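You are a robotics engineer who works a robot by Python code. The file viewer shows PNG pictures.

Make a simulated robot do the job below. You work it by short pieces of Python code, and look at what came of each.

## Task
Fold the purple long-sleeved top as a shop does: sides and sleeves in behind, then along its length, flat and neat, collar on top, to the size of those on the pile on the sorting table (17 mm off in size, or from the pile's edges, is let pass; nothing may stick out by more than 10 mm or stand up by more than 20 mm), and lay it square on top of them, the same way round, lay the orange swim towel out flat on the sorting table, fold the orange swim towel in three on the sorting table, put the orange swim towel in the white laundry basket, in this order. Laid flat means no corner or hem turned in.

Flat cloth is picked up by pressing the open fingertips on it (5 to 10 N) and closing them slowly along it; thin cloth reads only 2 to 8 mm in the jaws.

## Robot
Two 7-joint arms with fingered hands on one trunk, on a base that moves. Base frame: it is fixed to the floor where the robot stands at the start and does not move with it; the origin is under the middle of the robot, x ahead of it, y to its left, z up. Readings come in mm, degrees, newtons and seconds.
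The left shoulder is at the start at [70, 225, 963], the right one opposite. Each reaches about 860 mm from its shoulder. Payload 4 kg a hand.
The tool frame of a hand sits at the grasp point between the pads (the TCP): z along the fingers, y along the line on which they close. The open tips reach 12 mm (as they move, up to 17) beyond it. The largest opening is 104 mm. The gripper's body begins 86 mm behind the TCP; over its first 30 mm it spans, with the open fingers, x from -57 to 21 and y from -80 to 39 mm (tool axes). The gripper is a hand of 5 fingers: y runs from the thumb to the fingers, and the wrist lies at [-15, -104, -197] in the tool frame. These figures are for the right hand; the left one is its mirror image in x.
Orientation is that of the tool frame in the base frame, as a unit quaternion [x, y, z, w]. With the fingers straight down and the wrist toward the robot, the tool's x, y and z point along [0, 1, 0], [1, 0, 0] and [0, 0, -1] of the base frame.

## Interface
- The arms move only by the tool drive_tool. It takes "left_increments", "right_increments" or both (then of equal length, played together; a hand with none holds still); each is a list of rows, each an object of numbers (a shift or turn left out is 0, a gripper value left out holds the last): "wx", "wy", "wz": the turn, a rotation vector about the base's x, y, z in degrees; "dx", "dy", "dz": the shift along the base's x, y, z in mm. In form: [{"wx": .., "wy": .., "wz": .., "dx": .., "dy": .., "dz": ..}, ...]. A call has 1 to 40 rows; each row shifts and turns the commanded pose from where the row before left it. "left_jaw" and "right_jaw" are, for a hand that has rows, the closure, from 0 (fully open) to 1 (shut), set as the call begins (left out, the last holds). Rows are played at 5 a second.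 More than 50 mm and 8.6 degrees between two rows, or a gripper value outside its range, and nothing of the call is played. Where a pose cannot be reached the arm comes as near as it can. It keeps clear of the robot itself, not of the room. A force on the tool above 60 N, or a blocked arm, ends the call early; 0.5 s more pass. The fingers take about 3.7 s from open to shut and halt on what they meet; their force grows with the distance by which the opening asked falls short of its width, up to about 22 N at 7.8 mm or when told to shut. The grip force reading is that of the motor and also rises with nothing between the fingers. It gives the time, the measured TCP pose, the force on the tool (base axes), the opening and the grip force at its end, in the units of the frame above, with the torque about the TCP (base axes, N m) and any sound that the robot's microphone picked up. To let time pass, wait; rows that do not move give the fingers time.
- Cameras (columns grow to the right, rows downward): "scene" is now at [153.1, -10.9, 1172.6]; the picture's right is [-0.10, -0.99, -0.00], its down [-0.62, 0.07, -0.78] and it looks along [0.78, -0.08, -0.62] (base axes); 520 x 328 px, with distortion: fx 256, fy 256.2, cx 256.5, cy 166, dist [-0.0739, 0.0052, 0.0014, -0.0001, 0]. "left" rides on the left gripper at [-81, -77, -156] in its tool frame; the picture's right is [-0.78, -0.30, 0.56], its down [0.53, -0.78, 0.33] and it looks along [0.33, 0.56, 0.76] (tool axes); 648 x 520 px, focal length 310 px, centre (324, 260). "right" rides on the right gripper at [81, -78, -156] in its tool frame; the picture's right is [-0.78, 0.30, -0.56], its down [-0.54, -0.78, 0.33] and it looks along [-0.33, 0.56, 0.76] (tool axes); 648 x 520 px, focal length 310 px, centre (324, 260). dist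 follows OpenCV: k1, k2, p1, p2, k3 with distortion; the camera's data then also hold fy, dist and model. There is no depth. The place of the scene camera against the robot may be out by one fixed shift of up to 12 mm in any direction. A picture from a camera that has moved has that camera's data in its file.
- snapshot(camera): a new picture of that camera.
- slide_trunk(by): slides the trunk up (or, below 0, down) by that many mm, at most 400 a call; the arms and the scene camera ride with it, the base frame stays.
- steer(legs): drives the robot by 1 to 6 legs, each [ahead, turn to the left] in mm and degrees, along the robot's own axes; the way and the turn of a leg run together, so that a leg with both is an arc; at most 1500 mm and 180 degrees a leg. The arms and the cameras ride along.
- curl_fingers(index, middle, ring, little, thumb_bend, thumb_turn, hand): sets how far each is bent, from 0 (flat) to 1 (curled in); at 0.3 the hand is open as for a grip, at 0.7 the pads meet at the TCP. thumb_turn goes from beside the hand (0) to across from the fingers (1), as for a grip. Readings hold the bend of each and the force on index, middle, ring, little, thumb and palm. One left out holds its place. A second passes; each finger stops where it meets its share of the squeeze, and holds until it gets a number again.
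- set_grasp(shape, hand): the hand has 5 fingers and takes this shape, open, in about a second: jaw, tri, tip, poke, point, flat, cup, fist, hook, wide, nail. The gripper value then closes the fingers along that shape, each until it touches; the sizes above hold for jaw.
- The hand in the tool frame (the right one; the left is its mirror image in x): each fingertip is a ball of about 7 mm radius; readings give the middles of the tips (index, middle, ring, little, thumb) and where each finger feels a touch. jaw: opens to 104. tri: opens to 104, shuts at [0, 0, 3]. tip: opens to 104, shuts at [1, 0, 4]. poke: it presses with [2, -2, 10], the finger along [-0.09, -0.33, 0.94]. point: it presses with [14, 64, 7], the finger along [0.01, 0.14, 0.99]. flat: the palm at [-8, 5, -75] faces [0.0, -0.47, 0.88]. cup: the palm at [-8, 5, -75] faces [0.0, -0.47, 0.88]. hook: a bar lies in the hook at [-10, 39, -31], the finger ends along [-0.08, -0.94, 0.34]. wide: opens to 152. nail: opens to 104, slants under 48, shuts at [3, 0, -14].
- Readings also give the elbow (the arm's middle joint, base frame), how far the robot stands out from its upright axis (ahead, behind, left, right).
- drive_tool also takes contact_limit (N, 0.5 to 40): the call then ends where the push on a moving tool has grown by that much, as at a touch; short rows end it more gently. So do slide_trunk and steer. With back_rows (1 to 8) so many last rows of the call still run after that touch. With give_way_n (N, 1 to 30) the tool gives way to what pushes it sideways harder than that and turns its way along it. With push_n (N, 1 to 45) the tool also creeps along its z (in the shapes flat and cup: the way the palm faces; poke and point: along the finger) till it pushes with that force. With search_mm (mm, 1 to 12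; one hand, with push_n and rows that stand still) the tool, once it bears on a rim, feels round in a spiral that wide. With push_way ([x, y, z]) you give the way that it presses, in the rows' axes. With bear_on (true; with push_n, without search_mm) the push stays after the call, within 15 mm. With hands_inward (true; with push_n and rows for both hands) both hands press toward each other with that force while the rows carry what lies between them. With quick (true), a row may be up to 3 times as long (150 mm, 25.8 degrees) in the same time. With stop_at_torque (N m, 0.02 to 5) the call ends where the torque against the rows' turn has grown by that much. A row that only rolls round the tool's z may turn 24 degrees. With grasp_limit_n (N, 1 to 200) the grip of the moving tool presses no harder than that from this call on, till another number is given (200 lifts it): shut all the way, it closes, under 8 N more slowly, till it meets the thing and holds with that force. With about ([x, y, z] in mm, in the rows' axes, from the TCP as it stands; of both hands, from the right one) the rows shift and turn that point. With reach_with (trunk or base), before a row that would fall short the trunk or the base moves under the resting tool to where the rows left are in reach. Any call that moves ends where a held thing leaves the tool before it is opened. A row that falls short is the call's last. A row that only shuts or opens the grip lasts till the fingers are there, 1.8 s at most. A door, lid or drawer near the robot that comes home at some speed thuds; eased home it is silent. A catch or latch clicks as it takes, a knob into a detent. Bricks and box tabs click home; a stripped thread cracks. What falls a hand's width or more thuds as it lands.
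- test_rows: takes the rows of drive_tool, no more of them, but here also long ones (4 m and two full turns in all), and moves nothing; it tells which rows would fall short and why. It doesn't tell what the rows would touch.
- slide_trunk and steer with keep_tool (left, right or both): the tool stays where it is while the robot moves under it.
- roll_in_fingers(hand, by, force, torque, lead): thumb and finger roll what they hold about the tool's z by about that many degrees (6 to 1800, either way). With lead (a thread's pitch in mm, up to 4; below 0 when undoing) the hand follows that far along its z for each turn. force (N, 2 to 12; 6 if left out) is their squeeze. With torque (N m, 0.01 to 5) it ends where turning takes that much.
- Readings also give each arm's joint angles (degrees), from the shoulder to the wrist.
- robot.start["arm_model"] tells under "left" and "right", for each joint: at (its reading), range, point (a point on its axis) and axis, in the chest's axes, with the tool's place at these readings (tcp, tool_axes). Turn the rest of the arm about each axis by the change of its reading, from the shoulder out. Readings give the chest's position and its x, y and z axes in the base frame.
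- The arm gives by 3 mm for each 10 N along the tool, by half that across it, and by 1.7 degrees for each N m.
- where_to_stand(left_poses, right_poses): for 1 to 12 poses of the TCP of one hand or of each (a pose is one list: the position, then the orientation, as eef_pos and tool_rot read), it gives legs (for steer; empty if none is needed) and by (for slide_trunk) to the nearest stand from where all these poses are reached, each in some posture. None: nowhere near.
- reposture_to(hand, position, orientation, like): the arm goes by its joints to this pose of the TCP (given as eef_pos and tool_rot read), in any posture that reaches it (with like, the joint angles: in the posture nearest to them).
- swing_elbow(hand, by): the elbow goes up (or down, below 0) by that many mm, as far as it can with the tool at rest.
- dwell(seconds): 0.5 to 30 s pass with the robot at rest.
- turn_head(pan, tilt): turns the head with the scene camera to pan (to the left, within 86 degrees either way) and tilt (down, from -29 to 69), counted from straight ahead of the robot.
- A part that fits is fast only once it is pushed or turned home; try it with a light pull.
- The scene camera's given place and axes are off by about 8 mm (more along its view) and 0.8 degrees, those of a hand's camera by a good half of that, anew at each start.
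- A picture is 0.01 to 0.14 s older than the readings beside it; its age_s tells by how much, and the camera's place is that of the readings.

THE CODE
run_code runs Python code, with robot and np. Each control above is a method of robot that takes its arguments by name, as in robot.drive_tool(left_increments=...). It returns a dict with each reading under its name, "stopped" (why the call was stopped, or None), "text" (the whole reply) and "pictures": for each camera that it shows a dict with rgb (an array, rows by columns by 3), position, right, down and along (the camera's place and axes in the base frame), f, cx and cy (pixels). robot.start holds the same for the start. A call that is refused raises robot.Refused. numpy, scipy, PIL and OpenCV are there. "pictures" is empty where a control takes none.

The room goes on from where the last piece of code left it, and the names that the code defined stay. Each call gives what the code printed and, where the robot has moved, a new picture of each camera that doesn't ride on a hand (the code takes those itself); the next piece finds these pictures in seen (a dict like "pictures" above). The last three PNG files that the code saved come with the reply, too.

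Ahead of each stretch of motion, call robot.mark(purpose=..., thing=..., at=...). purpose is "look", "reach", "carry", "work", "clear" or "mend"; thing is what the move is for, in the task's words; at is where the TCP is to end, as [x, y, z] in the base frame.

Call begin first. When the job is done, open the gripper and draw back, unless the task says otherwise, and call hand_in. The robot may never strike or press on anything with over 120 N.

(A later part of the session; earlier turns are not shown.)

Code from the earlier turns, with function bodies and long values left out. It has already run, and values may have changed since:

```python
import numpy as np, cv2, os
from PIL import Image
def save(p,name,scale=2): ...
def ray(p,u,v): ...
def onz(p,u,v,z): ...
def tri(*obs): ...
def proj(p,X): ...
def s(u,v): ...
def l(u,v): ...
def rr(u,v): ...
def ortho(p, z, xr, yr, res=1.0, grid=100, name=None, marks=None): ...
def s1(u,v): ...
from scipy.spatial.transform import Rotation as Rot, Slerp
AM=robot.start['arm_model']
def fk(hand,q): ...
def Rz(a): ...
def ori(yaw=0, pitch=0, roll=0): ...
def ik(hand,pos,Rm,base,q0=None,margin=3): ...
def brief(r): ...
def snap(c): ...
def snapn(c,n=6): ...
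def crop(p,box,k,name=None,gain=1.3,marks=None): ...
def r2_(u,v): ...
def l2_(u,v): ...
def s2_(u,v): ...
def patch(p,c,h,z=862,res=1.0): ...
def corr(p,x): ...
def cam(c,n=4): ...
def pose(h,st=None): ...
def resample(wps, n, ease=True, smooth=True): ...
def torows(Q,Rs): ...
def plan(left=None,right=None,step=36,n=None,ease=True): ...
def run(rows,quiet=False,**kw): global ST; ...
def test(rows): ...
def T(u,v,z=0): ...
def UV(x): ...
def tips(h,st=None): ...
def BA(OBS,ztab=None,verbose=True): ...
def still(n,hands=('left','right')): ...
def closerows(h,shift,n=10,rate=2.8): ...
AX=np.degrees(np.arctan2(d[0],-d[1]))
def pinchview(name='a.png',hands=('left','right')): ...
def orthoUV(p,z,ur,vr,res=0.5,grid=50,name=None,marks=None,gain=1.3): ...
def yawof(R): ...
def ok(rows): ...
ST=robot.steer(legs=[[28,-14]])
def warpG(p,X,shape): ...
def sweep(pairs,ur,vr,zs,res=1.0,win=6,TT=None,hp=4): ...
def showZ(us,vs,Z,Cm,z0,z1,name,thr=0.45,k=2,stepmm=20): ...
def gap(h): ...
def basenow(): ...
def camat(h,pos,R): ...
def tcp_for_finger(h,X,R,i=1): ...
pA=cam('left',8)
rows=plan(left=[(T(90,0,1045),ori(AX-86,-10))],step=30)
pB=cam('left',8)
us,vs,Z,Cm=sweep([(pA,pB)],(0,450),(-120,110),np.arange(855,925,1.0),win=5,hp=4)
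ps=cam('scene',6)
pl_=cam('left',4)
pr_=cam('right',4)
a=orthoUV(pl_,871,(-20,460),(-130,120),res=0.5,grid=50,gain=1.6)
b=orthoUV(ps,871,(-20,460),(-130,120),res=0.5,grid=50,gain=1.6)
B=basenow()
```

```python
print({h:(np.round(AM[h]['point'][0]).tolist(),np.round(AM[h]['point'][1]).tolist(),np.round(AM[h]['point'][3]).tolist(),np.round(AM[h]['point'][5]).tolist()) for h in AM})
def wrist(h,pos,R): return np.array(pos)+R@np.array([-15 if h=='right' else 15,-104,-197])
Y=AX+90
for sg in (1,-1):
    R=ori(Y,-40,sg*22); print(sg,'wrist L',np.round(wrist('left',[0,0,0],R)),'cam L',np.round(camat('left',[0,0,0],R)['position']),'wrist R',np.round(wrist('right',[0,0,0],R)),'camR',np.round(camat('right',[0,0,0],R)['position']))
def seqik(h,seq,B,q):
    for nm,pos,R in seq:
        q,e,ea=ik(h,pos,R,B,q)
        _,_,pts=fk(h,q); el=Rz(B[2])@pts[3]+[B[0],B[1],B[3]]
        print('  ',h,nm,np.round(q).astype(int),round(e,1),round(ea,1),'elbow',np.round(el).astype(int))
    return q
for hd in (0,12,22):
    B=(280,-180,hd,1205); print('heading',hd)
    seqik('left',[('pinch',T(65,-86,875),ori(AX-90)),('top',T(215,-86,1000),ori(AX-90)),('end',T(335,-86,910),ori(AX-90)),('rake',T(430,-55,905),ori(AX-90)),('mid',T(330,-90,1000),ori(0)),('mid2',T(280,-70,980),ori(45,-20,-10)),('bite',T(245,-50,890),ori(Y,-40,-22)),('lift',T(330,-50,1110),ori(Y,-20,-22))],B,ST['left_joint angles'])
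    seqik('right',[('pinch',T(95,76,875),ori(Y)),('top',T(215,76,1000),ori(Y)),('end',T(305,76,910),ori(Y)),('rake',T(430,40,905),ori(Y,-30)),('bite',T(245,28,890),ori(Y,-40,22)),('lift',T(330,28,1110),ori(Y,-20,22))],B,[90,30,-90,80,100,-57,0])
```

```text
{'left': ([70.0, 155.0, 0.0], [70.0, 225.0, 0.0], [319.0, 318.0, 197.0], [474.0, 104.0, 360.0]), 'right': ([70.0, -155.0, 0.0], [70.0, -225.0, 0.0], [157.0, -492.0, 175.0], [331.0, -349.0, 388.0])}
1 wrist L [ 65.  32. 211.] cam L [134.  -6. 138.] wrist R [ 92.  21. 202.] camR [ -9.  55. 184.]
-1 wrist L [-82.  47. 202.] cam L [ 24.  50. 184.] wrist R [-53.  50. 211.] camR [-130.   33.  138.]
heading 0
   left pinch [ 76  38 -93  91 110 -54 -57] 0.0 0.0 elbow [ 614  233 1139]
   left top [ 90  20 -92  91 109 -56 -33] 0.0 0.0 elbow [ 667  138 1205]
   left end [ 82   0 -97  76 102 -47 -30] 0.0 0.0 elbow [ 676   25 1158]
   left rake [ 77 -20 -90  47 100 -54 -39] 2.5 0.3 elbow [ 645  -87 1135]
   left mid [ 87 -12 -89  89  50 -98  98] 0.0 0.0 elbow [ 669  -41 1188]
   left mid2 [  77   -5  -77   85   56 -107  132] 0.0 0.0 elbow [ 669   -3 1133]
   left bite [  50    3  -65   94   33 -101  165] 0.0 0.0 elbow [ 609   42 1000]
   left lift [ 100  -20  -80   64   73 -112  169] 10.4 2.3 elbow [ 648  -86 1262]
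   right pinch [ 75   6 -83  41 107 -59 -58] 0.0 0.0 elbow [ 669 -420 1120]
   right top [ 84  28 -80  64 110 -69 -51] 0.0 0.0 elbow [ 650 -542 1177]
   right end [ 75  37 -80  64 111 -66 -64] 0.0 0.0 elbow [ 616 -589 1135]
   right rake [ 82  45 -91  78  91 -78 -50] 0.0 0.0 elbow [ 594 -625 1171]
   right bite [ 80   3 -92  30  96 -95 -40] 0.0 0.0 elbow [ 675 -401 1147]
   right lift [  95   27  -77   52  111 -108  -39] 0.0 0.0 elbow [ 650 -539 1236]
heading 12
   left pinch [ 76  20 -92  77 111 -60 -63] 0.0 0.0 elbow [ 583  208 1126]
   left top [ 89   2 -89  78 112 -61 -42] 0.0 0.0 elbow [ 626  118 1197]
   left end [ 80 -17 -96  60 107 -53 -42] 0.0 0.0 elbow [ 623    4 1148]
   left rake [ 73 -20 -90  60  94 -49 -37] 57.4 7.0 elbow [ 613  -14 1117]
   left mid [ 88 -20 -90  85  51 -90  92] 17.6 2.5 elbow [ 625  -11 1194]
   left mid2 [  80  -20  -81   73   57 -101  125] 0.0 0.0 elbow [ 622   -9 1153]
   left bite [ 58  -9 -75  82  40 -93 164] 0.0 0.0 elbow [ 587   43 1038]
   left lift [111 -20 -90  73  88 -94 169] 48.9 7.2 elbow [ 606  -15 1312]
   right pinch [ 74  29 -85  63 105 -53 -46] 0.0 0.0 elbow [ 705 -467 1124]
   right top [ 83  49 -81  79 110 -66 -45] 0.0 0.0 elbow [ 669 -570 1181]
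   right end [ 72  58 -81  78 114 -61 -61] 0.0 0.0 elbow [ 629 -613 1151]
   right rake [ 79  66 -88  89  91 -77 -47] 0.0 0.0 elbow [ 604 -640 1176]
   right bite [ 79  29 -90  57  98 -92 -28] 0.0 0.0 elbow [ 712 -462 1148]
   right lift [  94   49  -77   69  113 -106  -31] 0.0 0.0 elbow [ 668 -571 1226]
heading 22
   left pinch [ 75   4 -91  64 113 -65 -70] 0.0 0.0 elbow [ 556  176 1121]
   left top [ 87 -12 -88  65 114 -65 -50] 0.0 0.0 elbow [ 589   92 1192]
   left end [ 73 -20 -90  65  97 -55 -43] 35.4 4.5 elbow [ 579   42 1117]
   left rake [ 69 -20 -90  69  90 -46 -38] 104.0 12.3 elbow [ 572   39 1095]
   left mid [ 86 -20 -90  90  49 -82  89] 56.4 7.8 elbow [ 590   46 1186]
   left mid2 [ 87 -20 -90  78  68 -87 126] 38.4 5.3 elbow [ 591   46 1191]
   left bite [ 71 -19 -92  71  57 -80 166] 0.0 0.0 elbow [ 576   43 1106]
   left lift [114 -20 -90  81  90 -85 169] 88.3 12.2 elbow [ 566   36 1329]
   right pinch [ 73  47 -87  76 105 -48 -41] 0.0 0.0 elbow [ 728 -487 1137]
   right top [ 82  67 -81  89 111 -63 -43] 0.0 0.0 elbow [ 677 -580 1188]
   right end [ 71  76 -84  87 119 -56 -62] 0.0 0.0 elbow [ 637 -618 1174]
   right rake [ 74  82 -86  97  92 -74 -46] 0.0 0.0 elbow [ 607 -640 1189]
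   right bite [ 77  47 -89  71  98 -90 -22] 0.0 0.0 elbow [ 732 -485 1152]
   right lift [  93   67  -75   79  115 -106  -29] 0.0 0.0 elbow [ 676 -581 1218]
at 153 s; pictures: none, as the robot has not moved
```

```python
def margin(h,q):
    rg=np.array(AM[h]['range']); return float(np.min(np.minimum(q-rg[:,0],rg[:,1]-q)))
def seqm(h,seq,B,q):
    out=[]
    for nm,pos,R in seq:
        q,e,ea=ik(h,pos,R,B,q); out.append((nm,round(e+5*ea),round(margin(h,q)),int(q[3]),int(q[6])))
    return out
Ls=[('pinch',T(65,-86,875),ori(Y-25)),('top',T(215,-86,1000),ori(Y-25)),('end',T(335,-86,910),ori(Y-25)),('rake',T(430,-55,905),ori(Y-20,-30,-12)),('bite',T(245,-50,890),ori(Y,-40,-22)),('lift',T(330,-50,1110),ori(Y,-20,-22))]
Rs=[('pinch',T(95,76,875),ori(Y+25)),('top',T(215,76,1000),ori(Y+25)),('end',T(305,76,910),ori(Y+25)),('rake',T(430,40,905),ori(Y+20,-30,12)),('bite',T(245,28,890),ori(Y,-40,22)),('lift',T(330,28,1110),ori(Y,-20,22))]
for y0,hd in ((-380,15),(-380,28),(-450,20),(-450,35),(-520,30),(-520,45)):
    B=(285,y0,hd,1205); print(y0,hd)
    print('  L',seqm('left',Ls,B,[80,20,-85,80,100,-60,100]))
    print('  R',seqm('right',Rs,B,[80,30,-90,60,100,-57,0]))
```

```text
-380 15
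  L [('pinch', 0, 27, 101, 125), ('top', 0, 9, 102, 133), ('end', 0, 10, 87, 142), ('rake', 0, 12, 81, 146), ('bite', 0, 10, 101, 162), ('lift', 0, 4, 92, 167)]
  R [('pinch', 29, 5, 7, -83), ('top', 0, 42, 54, -61), ('end', 0, 48, 66, -68), ('rake', 0, 34, 81, -41), ('bite', 0, 22, 26, -26), ('lift', 0, 20, 68, -15)]
-380 28
  L [('pinch', 0, 31, 88, 119), ('top', 0, 15, 90, 125), ('end', 29, 3, 82, 124), ('rake', 35, 3, 76, 136), ('bite', 0, 22, 89, 150), ('lift', 0, 4, 80, 156)]
  R [('pinch', 0, 38, 39, -67), ('top', 0, 43, 73, -53), ('end', 0, 50, 81, -63), ('rake', 0, 32, 94, -36), ('bite', 0, 26, 57, -10), ('lift', 0, 18, 83, -7)]
-450 20
  L [('pinch', 0, 34, 97, 115), ('top', 0, 13, 103, 125), ('end', 0, 12, 93, 137), ('rake', 0, 18, 86, 140), ('bite', 0, 20, 99, 151), ('lift', 0, 8, 96, 161)]
  R [('pinch', 47, 5, 7, -78), ('top', 0, 41, 51, -58), ('end', 0, 50, 66, -62), ('rake', 0, 36, 81, -34), ('bite', 8, 5, 7, -30), ('lift', 0, 22, 67, -9)]
-450 35
  L [('pinch', 0, 30, 81, 108), ('top', 0, 18, 89, 116), ('end', 3, 3, 81, 114), ('rake', 16, 3, 75, 128), ('bite', 0, 28, 83, 138), ('lift', 0, 8, 82, 149)]
  R [('pinch', 0, 31, 33, -66), ('top', 0, 46, 73, -48), ('end', 0, 53, 83, -56), ('rake', 0, 34, 96, -29), ('bite', 0, 27, 53, -7), ('lift', 0, 21, 84, -1)]
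-520 30
  L [('pinch', 0, 35, 83, 103), ('top', 0, 23, 97, 114), ('end', 0, 16, 92, 129), ('rake', 0, 17, 83, 130), ('bite', 0, 35, 88, 136), ('lift', 0, 16, 92, 150)]
  R [('pinch', 49, 5, 7, -75), ('top', 0, 47, 53, -52), ('end', 0, 50, 71, -55), ('rake', 0, 39, 85, -27), ('bite', 9, 5, 7, -25), ('lift', 0, 26, 70, -3)]
-520 45
  L [('pinch', 0, 21, 64, 93), ('top', 0, 14, 82, 105), ('end', 4, 3, 79, 104), ('rake', 25, 3, 74, 118), ('bite', 0, 21, 70, 122), ('lift', 0, 7, 77, 137)]
  R [('pinch', 0, 29, 30, -63), ('top', 0, 49, 74, -43), ('end', 0, 54, 86, -51), ('rake', 0, 36, 98, -23), ('bite', 0, 28, 52, -4), ('lift', 0, 22, 86, 3)]
at 153 s; pictures: none, as the robot has not moved
```

```python
Ls=[('pinch',T(66,-80,875),ori(Y-30)),('top',T(215,-80,1000),ori(Y-28,-8,-4)),('end',T(335,-80,910),ori(Y-25,-15,-6)),('rake',T(430,-55,905),ori(Y-10,-40,-15)),('bite',T(245,-50,890),ori(Y,-40,-22)),('lift',T(320,-50,1110),ori(Y,-30,-22))]
Rs=[('pinch',T(83,72,875),ori(Y+20)),('top',T(215,72,1000),ori(Y+20,-8,4)),('end',T(315,72,910),ori(Y+20,-15,6)),('rake',T(430,40,905),ori(Y+10,-40,15)),('bite',T(245,28,890),ori(Y,-40,22)),('lift',T(320,28,1110),ori(Y,-30,22))]
for y0,hd in ((-400,27),(-430,28),(-430,32),(-460,32),(-490,36)):
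    B=(283,y0,hd,1205); print(y0,hd)
    print('  L',seqm('left',Ls,B,[80,20,-85,80,100,-60,100]))
    print('  R',seqm('right',Rs,B,[80,30,-90,60,100,-57,0]))
for (n,pl,Rl),(n2,pr,Rr) in zip(Ls,Rs):
    print(n,round(np.linalg.norm(camat('left',pl,Rl)['position']-camat('right',pr,Rr)['position'])))
```

```text
-400 27
  L [('pinch', 0, 34, 90, 113), ('top', 0, 22, 93, 120), ('end', 0, 9, 84, 132), ('rake', 0, 6, 76, 148), ('bite', 0, 19, 90, 153), ('lift', 0, 13, 86, 158)]
  R [('pinch', 0, 30, 31, -64), ('top', 0, 40, 67, -43), ('end', 0, 43, 77, -45), ('rake', 0, 28, 87, -21), ('bite', 0, 27, 50, -12), ('lift', 0, 13, 73, -5)]
-430 28
  L [('pinch', 0, 34, 88, 109), ('top', 0, 24, 94, 117), ('end', 0, 13, 86, 130), ('rake', 0, 10, 79, 146), ('bite', 0, 22, 90, 149), ('lift', 0, 16, 88, 156)]
  R [('pinch', 0, 15, 17, -69), ('top', 0, 40, 64, -42), ('end', 0, 44, 76, -43), ('rake', 0, 29, 86, -19), ('bite', 0, 27, 44, -13), ('lift', 0, 14, 71, -3)]
-430 32
  L [('pinch', 0, 33, 84, 107), ('top', 0, 23, 90, 115), ('end', 0, 8, 82, 127), ('rake', 0, 5, 75, 143), ('bite', 0, 25, 86, 146), ('lift', 0, 15, 84, 153)]
  R [('pinch', 0, 33, 34, -60), ('top', 0, 41, 69, -40), ('end', 0, 44, 80, -41), ('rake', 0, 29, 89, -18), ('bite', 0, 27, 52, -10), ('lift', 0, 14, 76, -1)]
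-460 32
  L [('pinch', 0, 34, 83, 104), ('top', 0, 27, 92, 112), ('end', 0, 13, 85, 126), ('rake', 0, 10, 78, 142), ('bite', 0, 28, 86, 143), ('lift', 0, 20, 87, 151)]
  R [('pinch', 0, 12, 14, -69), ('top', 0, 41, 64, -40), ('end', 0, 45, 77, -40), ('rake', 0, 29, 87, -16), ('bite', 0, 27, 44, -11), ('lift', 0, 15, 72, -1)]
-490 36
  L [('pinch', 0, 33, 77, 99), ('top', 0, 26, 88, 107), ('end', 0, 12, 84, 122), ('rake', 0, 9, 77, 137), ('bite', 0, 30, 81, 137), ('lift', 0, 19, 84, 146)]
  R [('pinch', 1, 6, 7, -71), ('top', 0, 47, 64, -39), ('end', 0, 49, 78, -39), ('rake', 0, 35, 88, -14), ('bite', 0, 31, 43, -11), ('lift', 0, 20, 72, -1)]
pinch 72
top 69
end 63
rake 3
bite 45
lift 45
at 153 s; pictures: none, as the robot has not moved
```

```python
robot.mark(purpose='reach',thing='purple long-sleeved top',at=T(66,-80,880).tolist())
bx,by,bh=ST['robot x, y, heading']
tx,ty,th=283,-415,30
d=np.hypot(tx-bx,ty-by); a=np.degrees(np.arctan2(ty-by,tx-bx)); print(d,a)
ST=robot.steer(legs=[[0,float(a-bh)],[float(d),0],[0,float(th-a)]]); brief(ST)
```

```text
235.94603196493898 -87.98405974188525
t 162.8 stop None base [274.2, -424.8, 27.5] chest [275.2, -426.5, 1204.9]
  left [ 622.8   43.6 1044.9] [0.919, 0.384, -0.034, -0.081] F [ 2.3 -1.8  2. ] w 29.0 gf 0.0 ff [0.1, 0.0, 0.0, 0.0, 0.0, 0.1] q [98, 58, -92, 95, 111, -73, -37]
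  right [ 896.5 -300.  1029.5] [0.251, 0.967, -0.043, -0.01] F [-0.9  1.6  1.5] w 26.8 gf 0.1 ff [0.1, 0.0, 0.0, 0.0, 0.0, 0.0] q [99, 45, -97, 91, -92, 58, -165]
at 163 s; pictures: scene
```

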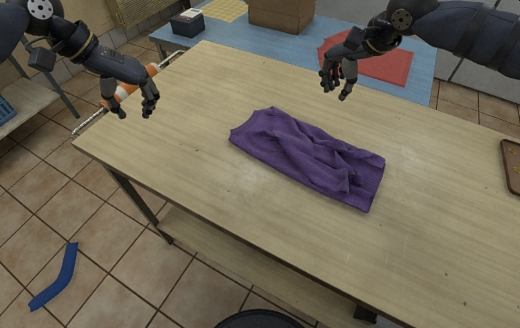

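```python
ps=cam('scene',6); pr_=cam('right',4)
a=orthoUV(pr_,871,(-20,460),(-130,120),res=0.5,grid=50,gain=1.6)
b=orthoUV(ps,871,(-20,460),(-130,120),res=0.5,grid=50,gain=1.4)
Image.fromarray(np.vstack([a,b])).save('a.png')
B=basenow()
for yw,rl,pt in ((20,0,0),(10,0,0),(15,0,1),(5,0,1)):
    q,e,ea=ik('right',T(83,72,872),ori(Y+yw,pt,rl),B,[80,30,-90,60,100,-57,0]); print(yw,np.round(q),round(e,1))
    q,e,ea=ik('right',T(83,72,872),ori(Y+yw,pt,rl),B[:3]+(1150,),[80,30,-90,60,100,-57,0]); print('   low',np.round(q),round(e,1))
```

```text
20 [ 77.  -3. -81.   7. 115. -65. -76.] 3.0
   low [ 81.   4. -78.  21. 110. -67. -65.] 0.0
10 [ 75.   8. -81.  30. 106. -55. -53.] 0.0
   low [ 80.  11. -82.  37. 105. -58. -47.] 0.0
15 [ 75.   4. -78.  22. 109. -59. -64.] 0.0
   low [ 80.   9. -79.  32. 108. -61. -56.] 0.0
5 [ 75.  11. -83.  37. 103. -50. -44.] 0.0
   low [ 80.  14. -83.  44. 102. -54. -38.] 0.0
at 163 s; pictures: a.png
```

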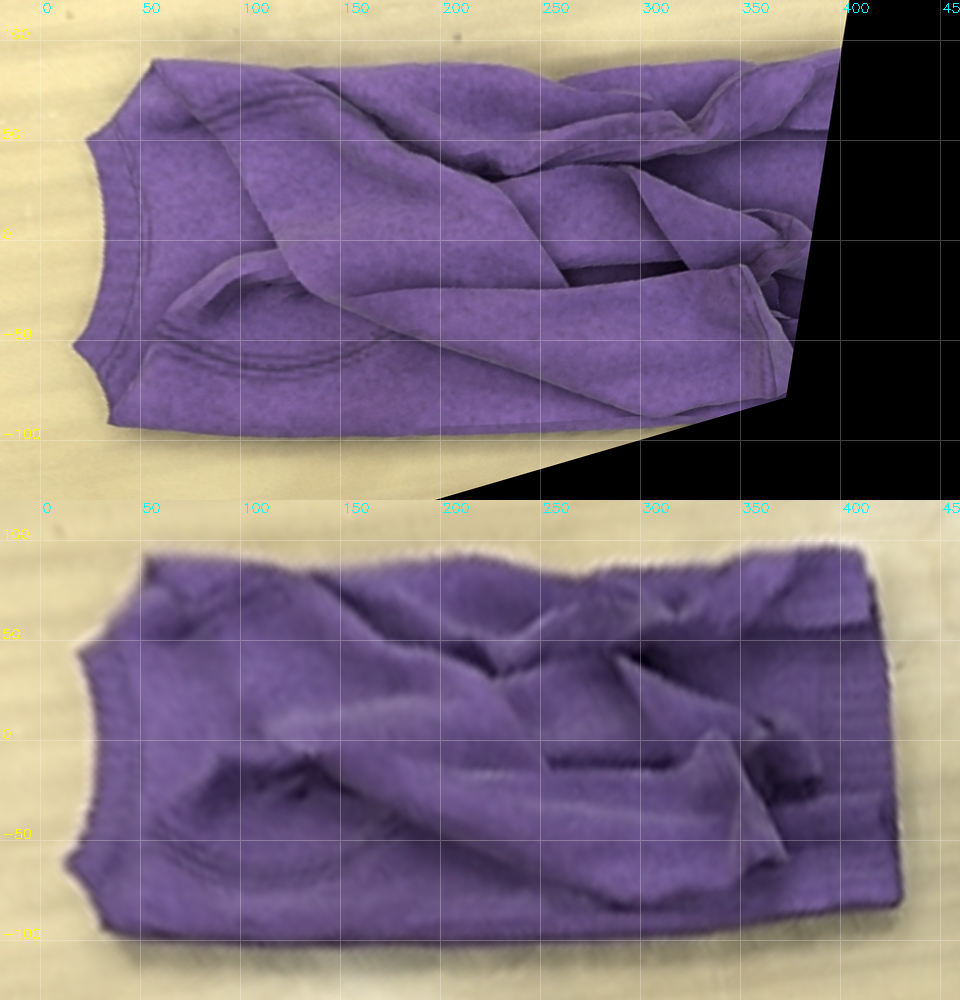

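```python
RL=ori(AX-90,1); RR=ori(Y+5,1)
pL=T(66,-84,900); pR=T(86,73,900)
q,e,ea=ik('right',T(110,73,1020),RR,basenow(),[85,20,-82,55,105,-55,-35]); print(np.round(q),e)
ql,e,ea=ik('left',T(66,-84,872),RL,basenow(),ST['left_joint angles']); print(np.round(ql),e)
robot.mark(purpose='reach',thing='purple long-sleeved top',at=T(86,73,875).tolist())
ST=robot.reposture_to(hand='right',position=T(110,73,1020).tolist(),orientation=Rot.from_matrix(RR).as_quat().tolist(),like=q.tolist()); brief(ST)
rows=plan(left=[(T(50,-100,985),ori(AX-82,0)),(T(66,-84,915),RL)],right=[(T(86,73,915),RR)],step=34)
if ok(rows):
    run(rows,left_jaw=0.66,right_jaw=0.66)
pl2=cam('left'); pr2=cam('right')
Image.fromarray(np.hstack([crop(pl2,(130,120,520,470),2,gain=1.5,marks=[np.r_[t[:2],872] for t in tips('left')]),crop(pr2,(130,120,520,470),2,gain=1.5,marks=[np.r_[t[:2],872] for t in tips('right')])])).save('a.png')
print(UV(tips('left')).round(),UV(tips('right')).round())
```

```text
[ 88.  21. -84.  55. 104. -60. -30.] 0.0001555264633653279
[  76.    8.  -86.   35.  118.  -87. -104.] 0.00887883222661528
t 167.7 stop None base [274.2, -424.8, 27.5] chest [275.1, -426.2, 1205.9]
  left [ 622.9   43.7 1044.8] [0.92, 0.383, -0.034, -0.081] F [ 0.5 -1.2  1.8] w 29.0 gf 0.1 ff [0.0, 0.0, 0.0, 0.0, 0.1, 0.0] q [98, 58, -92, 95, 111, -72, -37]
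  right [ 926.7 -169.9 1019.7] [0.029, 1.0, 0.01, 0.0] F [-0.7  1.5  1. ] w 26.8 gf 0.0 ff [0.0, 0.1, 0.0, 0.0, 0.0, 0.1] q [86, 21, -80, 55, 100, -61, -30]
t 170.3 stop None base [274.2, -424.8, 27.5] chest [275.0, -426.1, 1204.7]
  left [ 777.6 -104.   914.8] [0.997, -0.074, -0.001, 0.009] F [2.8 0.  2. ] w 34.0 gf 0.0 ff [0.1, 0.0, 0.0, 0.1, 0.1, 0.0] q [80, 11, -86, 41, 120, -89, -99]
  right [ 930.8 -146.2  915.2] [0.032, 0.999, 0.009, 0.001] F [1.5 0.8 1.2] w 35.2 gf 0.0 ff [0.0, 0.0, 0.1, 0.0, 0.1, 0.0] q [78, 14, -80, 44, 99, -54, -38]
[[ 90. -90.]
 [ 92. -73.]
 [ 92. -56.]
 [ 94. -41.]
 [ 40. -84.]] [[ 62.  66.]
 [ 60.  83.]
 [ 58.  99.]
 [ 55. 114.]
 [111.  76.]]
at 170 s; pictures: scene, a.png
```

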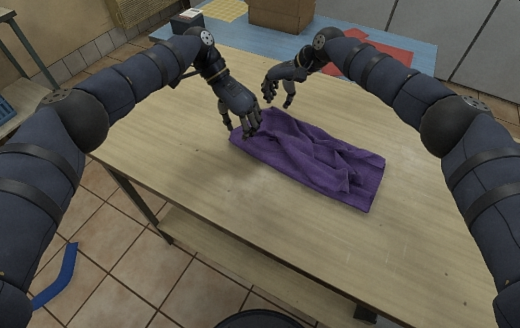

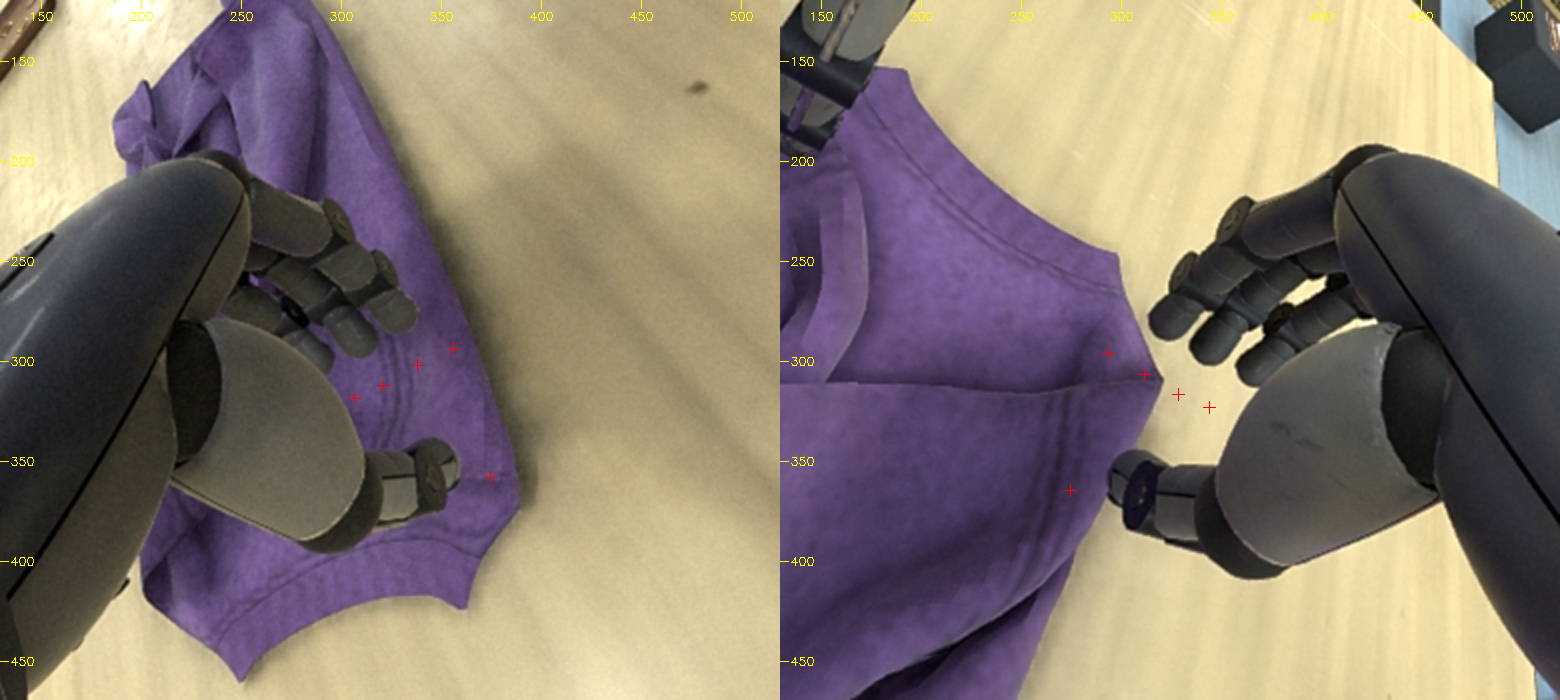

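```python
rows=plan(left=[(T(66,-84,881),RL)],right=[(T(86,73,882),RR)],n=3)
if ok(rows):
    run(rows,quiet=True)
    r=[dict(dz=-3.0),dict(dz=-3.0)]+[dict(dx=0.0)]*4
    run(dict(left_increments=r,right_increments=r),push_n=8.5)
    run(dict(left_increments=closerows('left',0),right_increments=closerows('right',0)),left_jaw=1,right_jaw=1,push_n=8.5)
    print(gap('left'),gap('right'))
    pinchview()
```

```text
t 173.1 stop None base [274.2, -424.8, 27.5] chest [273.4, -427.1, 1204.9]
  left [ 777.7 -104.5  874.2] [0.997, -0.072, 0.002, 0.008] F [2.6 2.2 9.2] w 35.4 gf 0.0 ff [0.0, 0.0, 0.0, 0.0, 0.1, 0.1] q [77, 8, -88, 35, 120, -86, -104]
  right [ 929.8 -146.4  877.3] [0.028, 1.0, 0.008, 0.002] F [0.5 0.9 8.8] w 34.6 gf 0.0 ff [0.0, 0.0, 0.0, 0.0, 0.0, 0.0] q [74, 12, -79, 38, 99, -52, -43]
t 177.1 stop None base [274.2, -424.8, 27.5] chest [273.0, -427.6, 1204.9]
  left [ 777.7 -105.2  875.3] [0.997, -0.073, 0.002, 0.008] F [3.  0.3 8.5] w 0.0 gf 21.9 ff [0.0, 0.1, 0.0, 0.0, 0.0, 0.0] q [77, 8, -88, 35, 120, -87, -104]
  right [ 929.2 -146.8  875.9] [0.028, 1.0, 0.01, 0.002] F [-0.6 -0.7  8.6] w 0.0 gf 21.9 ff [0.1, 0.1, 0.0, 0.0, 0.0, 0.1] q [74, 12, -79, 38, 99, -52, -44]
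18.1 14.0
at 177 s; pictures: scene, a.png
```

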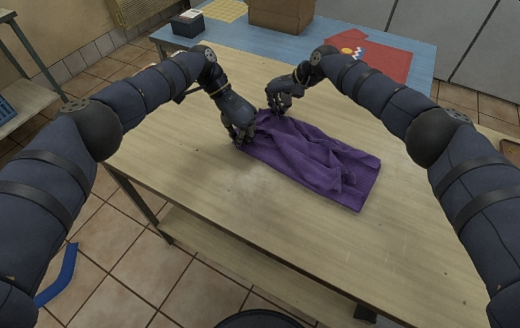

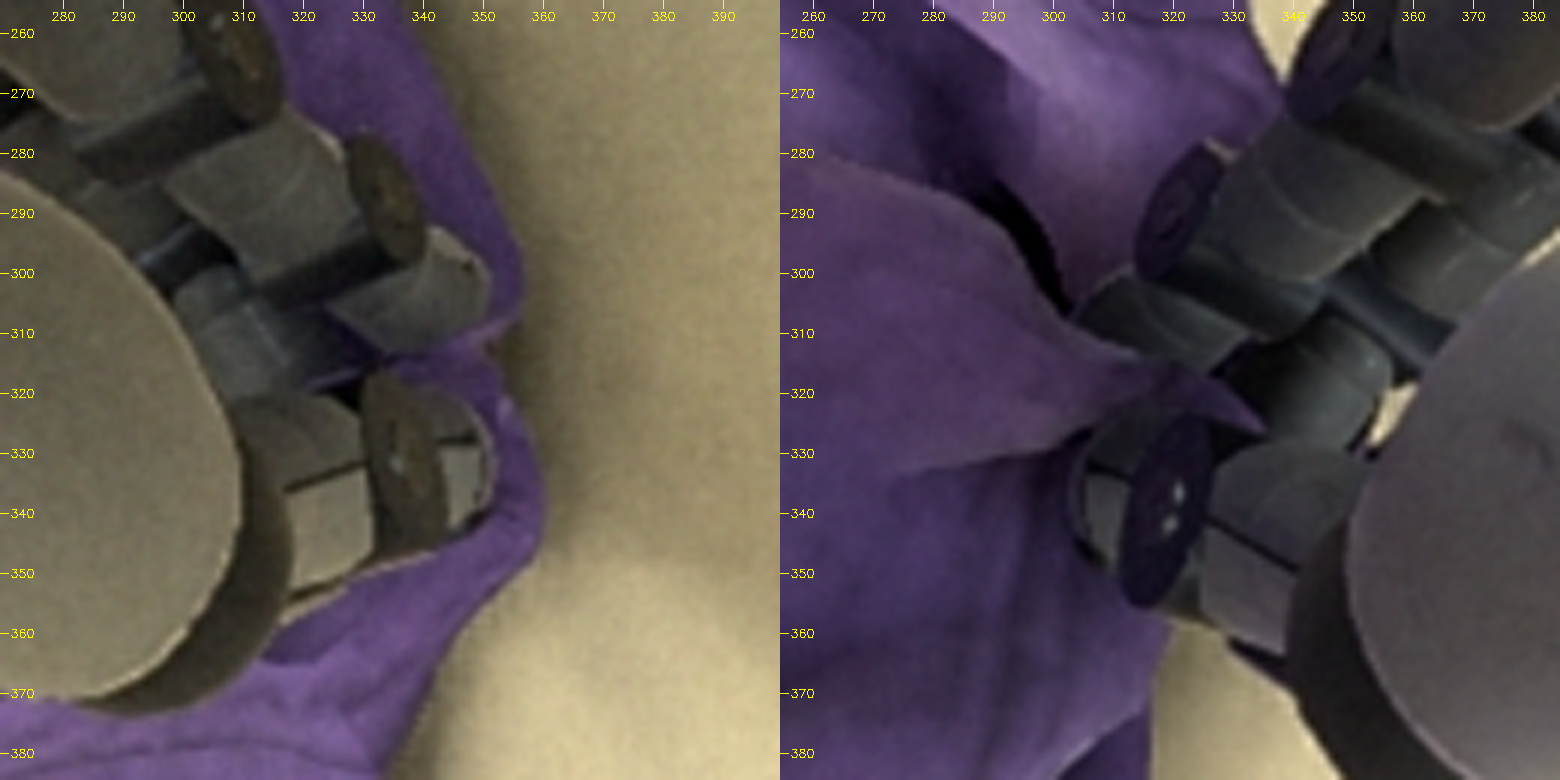

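```python
robot.mark(purpose='work',thing='purple long-sleeved top',at=T(325,-84,915).tolist())
rows=plan(left=[(T(74,-84,905),RL),(T(110,-85,950),RL),(T(160,-85,980),RL),(T(205,-85,988),RL)],
          right=[(T(93,73,903),RR),(T(125,74,942),RR),(T(168,75,966),RR),(T(207,75,972),RR)],step=16)
if ok(rows):
    run(rows); print(gap('left'),gap('right'))
ps=cam('scene',4); pl2=cam('left'); pr2=cam('right')
crop(ps,(190,40,420,230),5,'s.png',gain=1.4)
Image.fromarray(np.hstack([np.clip(pl2['rgb']*1.4,0,255).astype(np.uint8),np.clip(pr2['rgb']*1.4,0,255).astype(np.uint8)])).save('a.png')
```

```text
t 180.1 stop None base [274.2, -424.8, 27.5] chest [275.3, -426.5, 1204.2]
  left [ 756.7 -239.4  983.4] [0.997, -0.073, -0.003, 0.009] F [ 1.5 -0.6  0.2] w 0.0 gf 22.6 ff [0.0, 0.0, 0.0, 0.0, 0.0, 0.1] q [85, 10, -86, 66, 120, -79, -74]
  right [ 915.3 -266.9  966. ] [0.031, 0.999, 0.006, -0.002] F [0.7 2.4 2.1] w 0.0 gf 21.6 ff [0.0, 0.0, 0.0, 0.1, 0.1, 0.0] q [79, 39, -78, 75, 97, -58, -28]
16.4 14.0
at 180 s; pictures: scene, s.png, a.png
```

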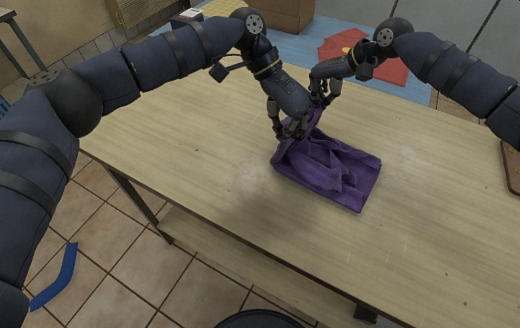

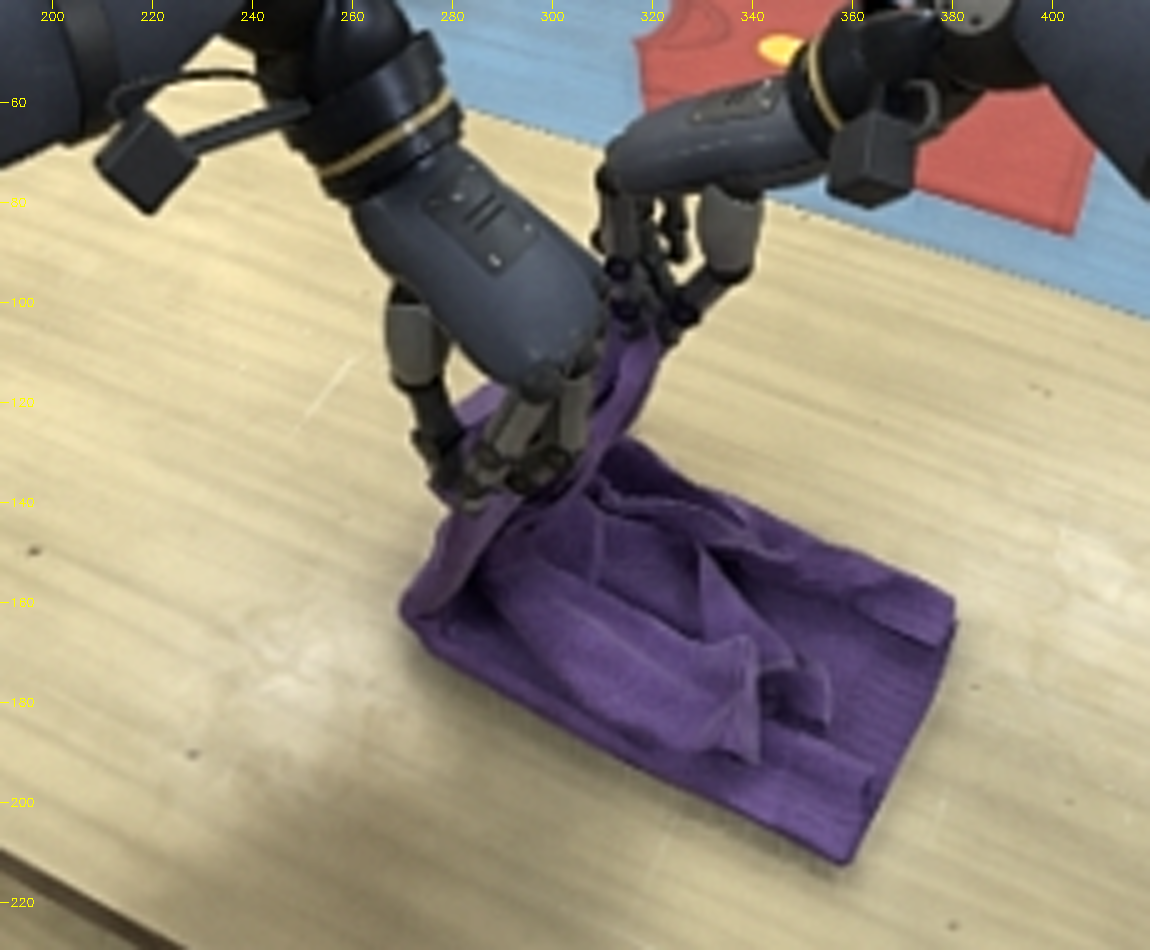

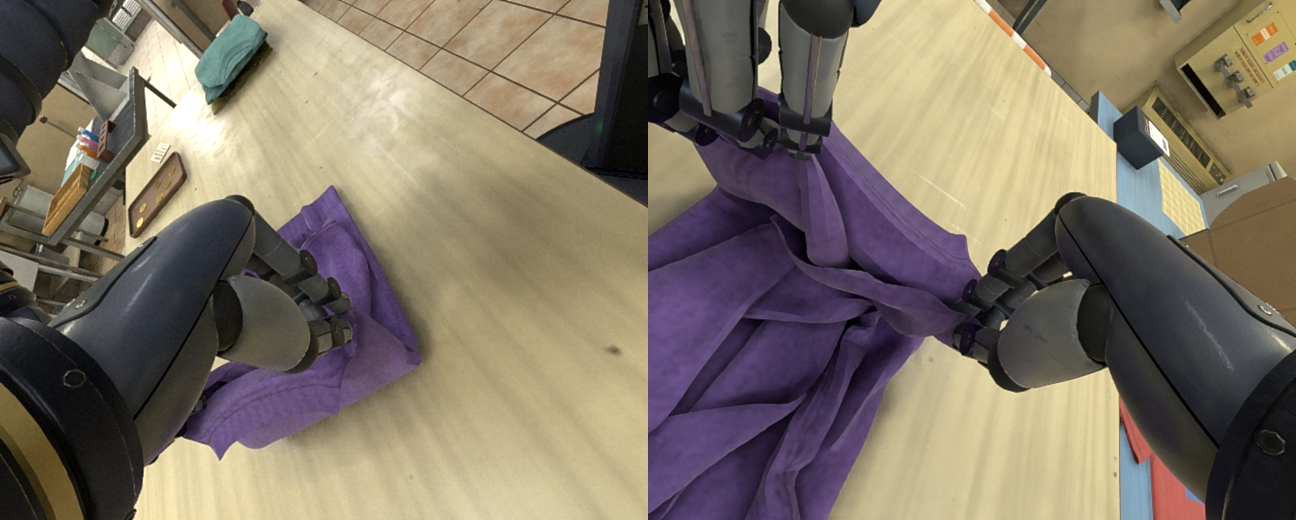

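```python
crop(pl2,(170,290,440,480),4,'a.png',gain=1.7)
crop(pr2,(0,60,400,420),3,'b.png',gain=1.8)
for nm,o in (('far tip',[(pl2,221,459),(pr2,966-648,236)]),):
    X,e=tri(*o); print(nm,UV(X).round(),X[2].round(),e)
X,e=tri((pl2,419,364),(ps,270,161)); print('near bend',UV(X).round(),X[2].round(),e)
```

```text
far tip [156.  51.] 960.0 [0.7, 0.7]
near bend [173. -97.] 883.0 [0.2, 0.2]
at 180 s; pictures: a.png, b.png
```

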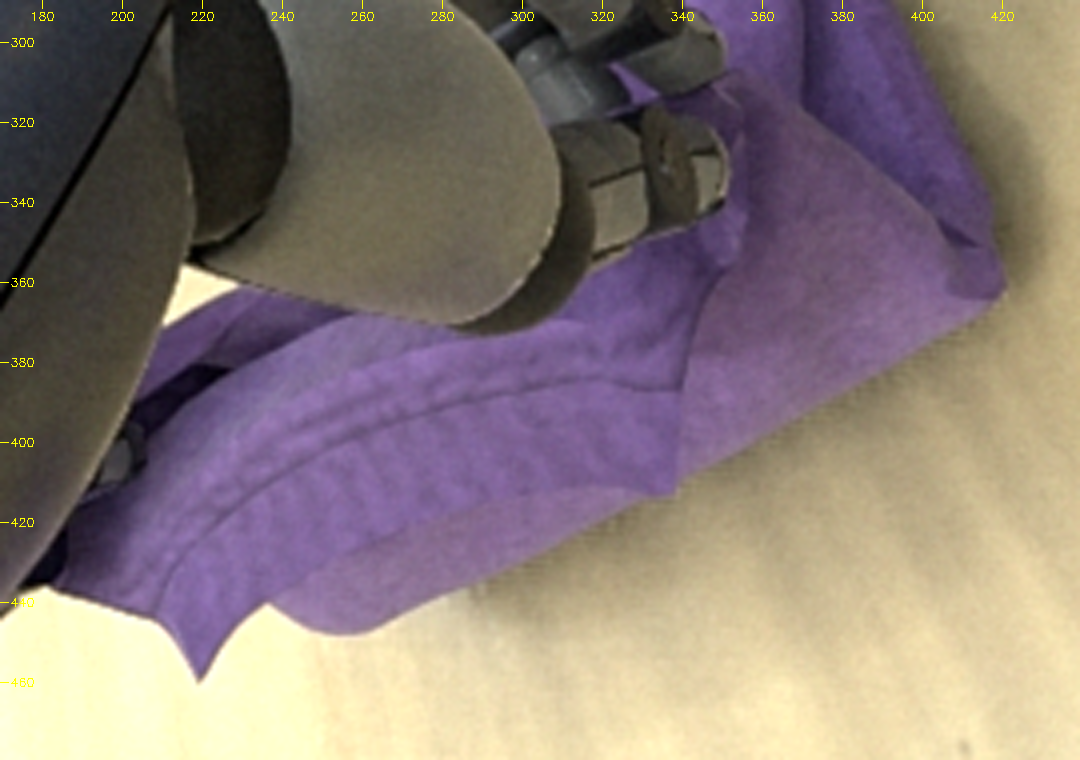

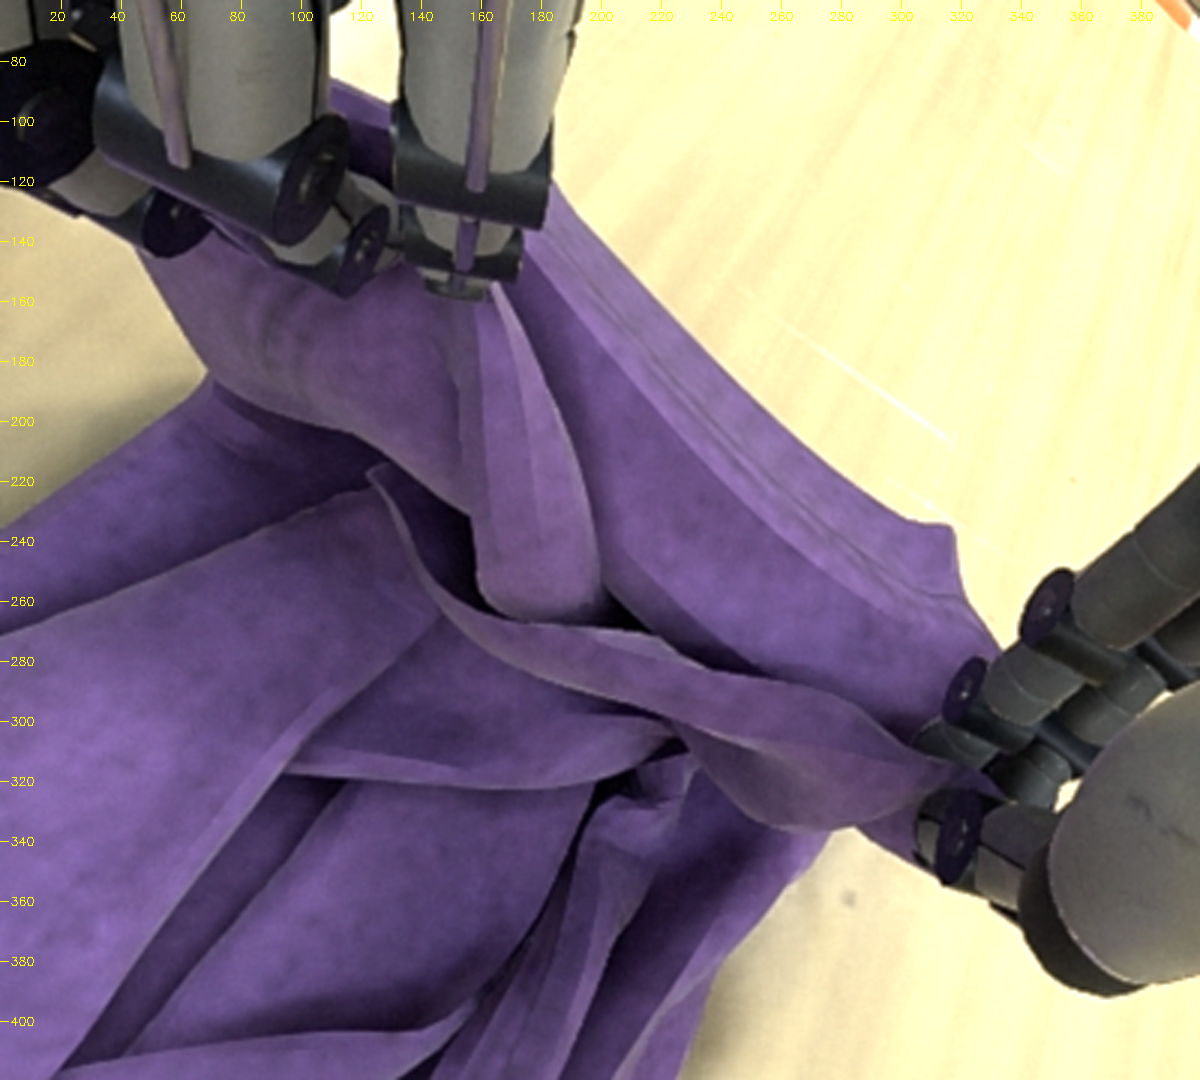

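```python
def RLp(p): return ori(AX-90,p)
def RRp(p): return ori(Y+3,p)
rows=plan(left=[(T(250,-85,985),RLp(-18)),(T(298,-85,962),RLp(-38)),(T(338,-85,925),RLp(-56))],
          right=[(T(245,75,968),RRp(16)),(T(286,75,950),RRp(33)),(T(321,75,922),RRp(48))],n=14)
if ok(rows):
    run(rows); print(gap('left'),gap('right'))
ps=cam('scene',4); pl2=cam('left'); pr2=cam('right')
crop(ps,(240,70,450,240),5,'s.png',gain=1.4)
Image.fromarray(np.hstack([np.clip(pl2['rgb']*1.4,0,255).astype(np.uint8),np.clip(pr2['rgb']*1.4,0,255).astype(np.uint8)])).save('a.png')
print(UV(pose('left')[0]),UV(pose('right')[0]))
```

```text
left hand would fall short: row 12, 13, 14 (row 12: the arm would meet the robot's body; short by 9.0 mm and 3.0 degrees; no clear posture reaches the last pose from here; it does with the tool turned by [-11.0, -4.0, -9.0] degrees about the base axes; with reach_with the robot looks for a place from which the rows are in reach)
left fingertips at the last pose, as now bent (base frame): [[730.0, 
[203.3 -85.1] [207.3  75.8]
at 180 s; pictures: scene, s.png, a.png
```

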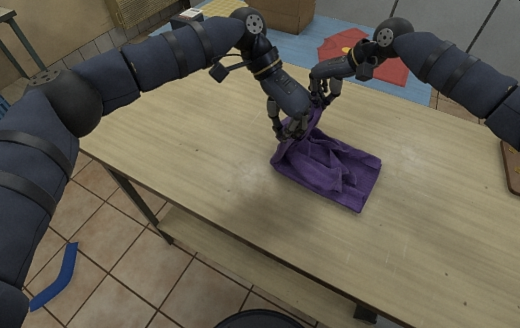

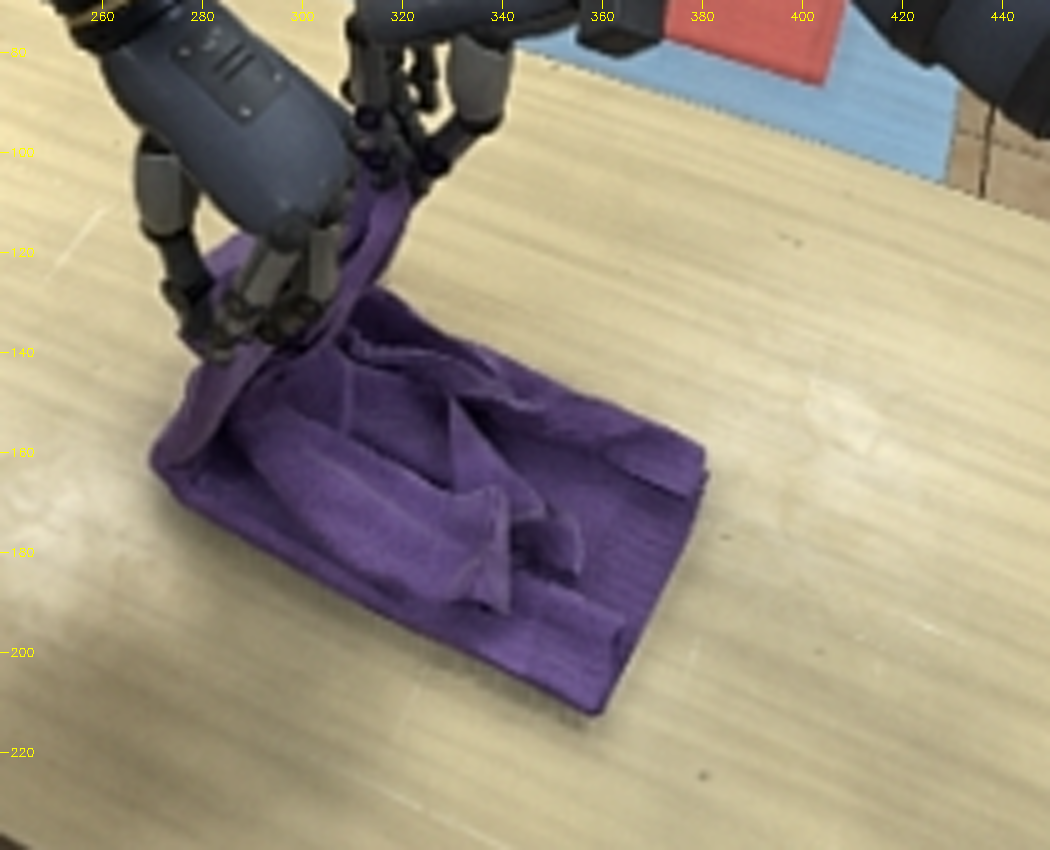

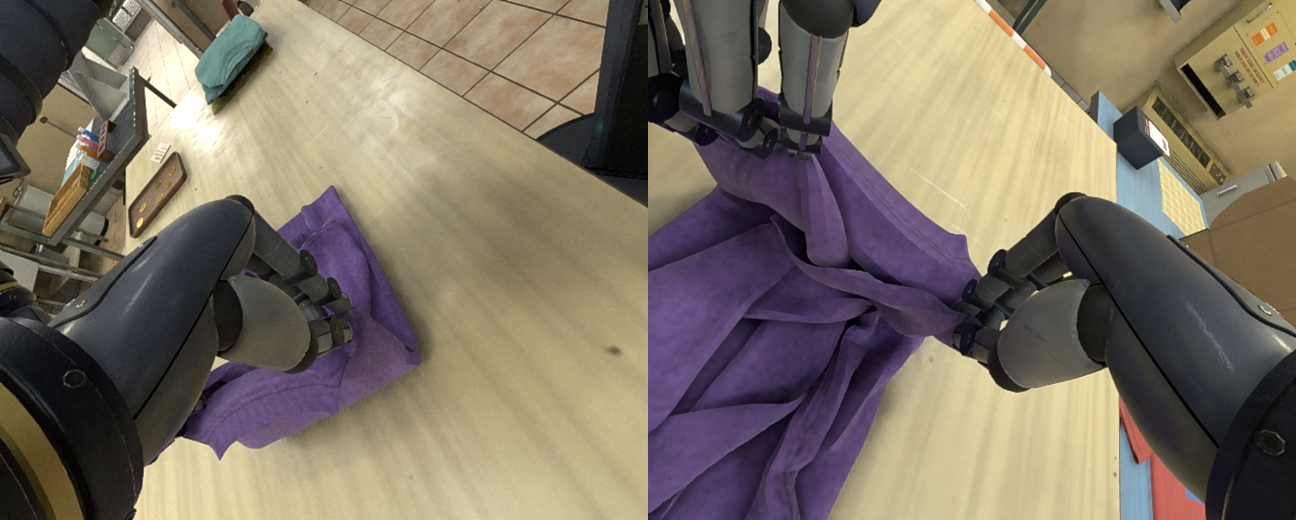

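```python
for pe,rl in ((-30,0),(-36,0),(-42,0),(-48,0),(-42,8),(-42,-8)):
    rows=plan(left=[(T(250,-85,985),ori(AX-90,pe*.35,rl*.3)),(T(298,-85,962),ori(AX-90,pe*.7,rl*.7)),(T(338,-85,925),ori(AX-90,pe,rl)),(T(362,-85,905),ori(AX-90,pe,rl))],
          right=[(T(245,75,968),RRp(16)),(T(286,75,950),RRp(33)),(T(321,75,922),RRp(48)),(T(345,75,905),RRp(48))],n=16)
    print(pe,rl,robot.test_rows(**rows)['text'][:260])
```

```text
-30 0 every row is in reach
left fingertips at the last pose, as now bent (base frame): [[727.0, -396.0, 900.0], [744.0, -399.0, 900.0], [761.0, -400.0, 904.0], [775.0, -409.0, 915.0], [735.0, -384.0, 908.0]]
right fingertips at the last pose, as now bent (base fram
-36 0 every row is in reach
left fingertips at the last pose, as now bent (base frame): [[727.0, -395.0, 900.0], [744.0, -399.0, 900.0], [761.0, -400.0, 904.0], [775.0, -410.0, 914.0], [735.0, -384.0, 909.0]]
right fingertips at the last pose, as now bent (base fram
-42 0 left hand would fall short: row 14, 15, 16 (row 14: the arm would meet the robot's body; short by 4.0 mm and 0.0 degrees; no clear posture reaches the last pose from here; it does with the tool turned by [-2.0, -11.0, -10.0] degrees about the base axes; with r
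-48 0 left hand would fall short: row 13, 14, 15, 16 (row 13: the arm would meet the robot's body; short by 4.0 mm and 1.0 degrees; no clear posture reaches the last pose from here; it does with the tool turned by [-12.0, -5.0, -8.0] degrees about the base axes; wit
-42 8 every row is in reach
left fingertips at the last pose, as now bent (base frame): [[728.0, -394.0, 899.0], [745.0, -399.0, 901.0], [761.0, -402.0, 907.0], [772.0, -415.0, 918.0], [736.0, -385.0, 910.0]]
right fingertips at the last pose, as now bent (base fram
-42 -8 left hand would fall short: row 13, 14, 15, 16 (row 13: the arm would meet the robot's body; short by 10.0 mm and 2.0 degrees; no clear posture reaches the last pose from here; it does with the tool turned by [-12.0, -7.0, -6.0] degrees about the base axes; wi
at 180 s; pictures: scene
```

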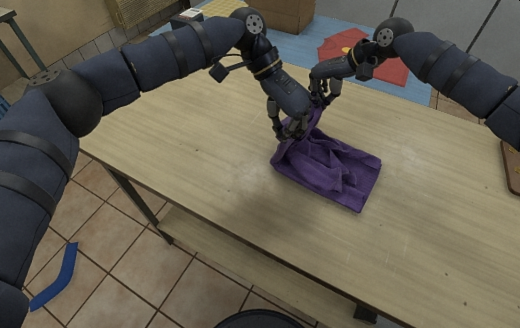

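```python
pe,rl=-42,8
rows=plan(left=[(T(250,-85,985),ori(AX-90,pe*.35,rl*.3)),(T(298,-85,962),ori(AX-90,pe*.7,rl*.7)),(T(338,-85,925),ori(AX-90,pe,rl))],
          right=[(T(245,75,968),RRp(16)),(T(286,75,950),RRp(33)),(T(321,75,922),RRp(48))],n=13)
if ok(rows):
    run(rows); print(gap('left'),gap('right'))
ps=cam('scene',4); pl2=cam('left'); pr2=cam('right')
crop(ps,(240,70,450,240),5,'s.png',gain=1.4)
Image.fromarray(np.hstack([np.clip(pl2['rgb']*1.4,0,255).astype(np.uint8),np.clip(pr2['rgb']*1.4,0,255).astype(np.uint8)])).save('a.png')
print(UV(pose('left')[0]),UV(pose('right')[0]))
```

```text
t 183.4 stop None base [274.2, -424.8, 27.5] chest [275.4, -426.7, 1205.7]
  left [ 737.7 -372.4  925.3] [0.927, -0.092, 0.091, -0.352] F [ 4.8 -0.7  0.8] w 0.0 gf 22.1 ff [0.0, 0.0, 0.0, 0.0, 0.0, 0.0] q [84, -17, -95, 73, 77, -85, -40]
  right [ 898.1 -379.7  922.5] [0.042, 0.912, 0.408, 0.019] F [-0.2  1.9  1.6] w 0.0 gf 21.8 ff [0.0, 0.0, 0.0, 0.1, 0.0, 0.1] q [23, 53, -31, 83, 147, -45, -95]
16.4 13.1
[337.7 -84.4] [321.4  75.3]
at 184 s; pictures: scene, s.png, a.png
```

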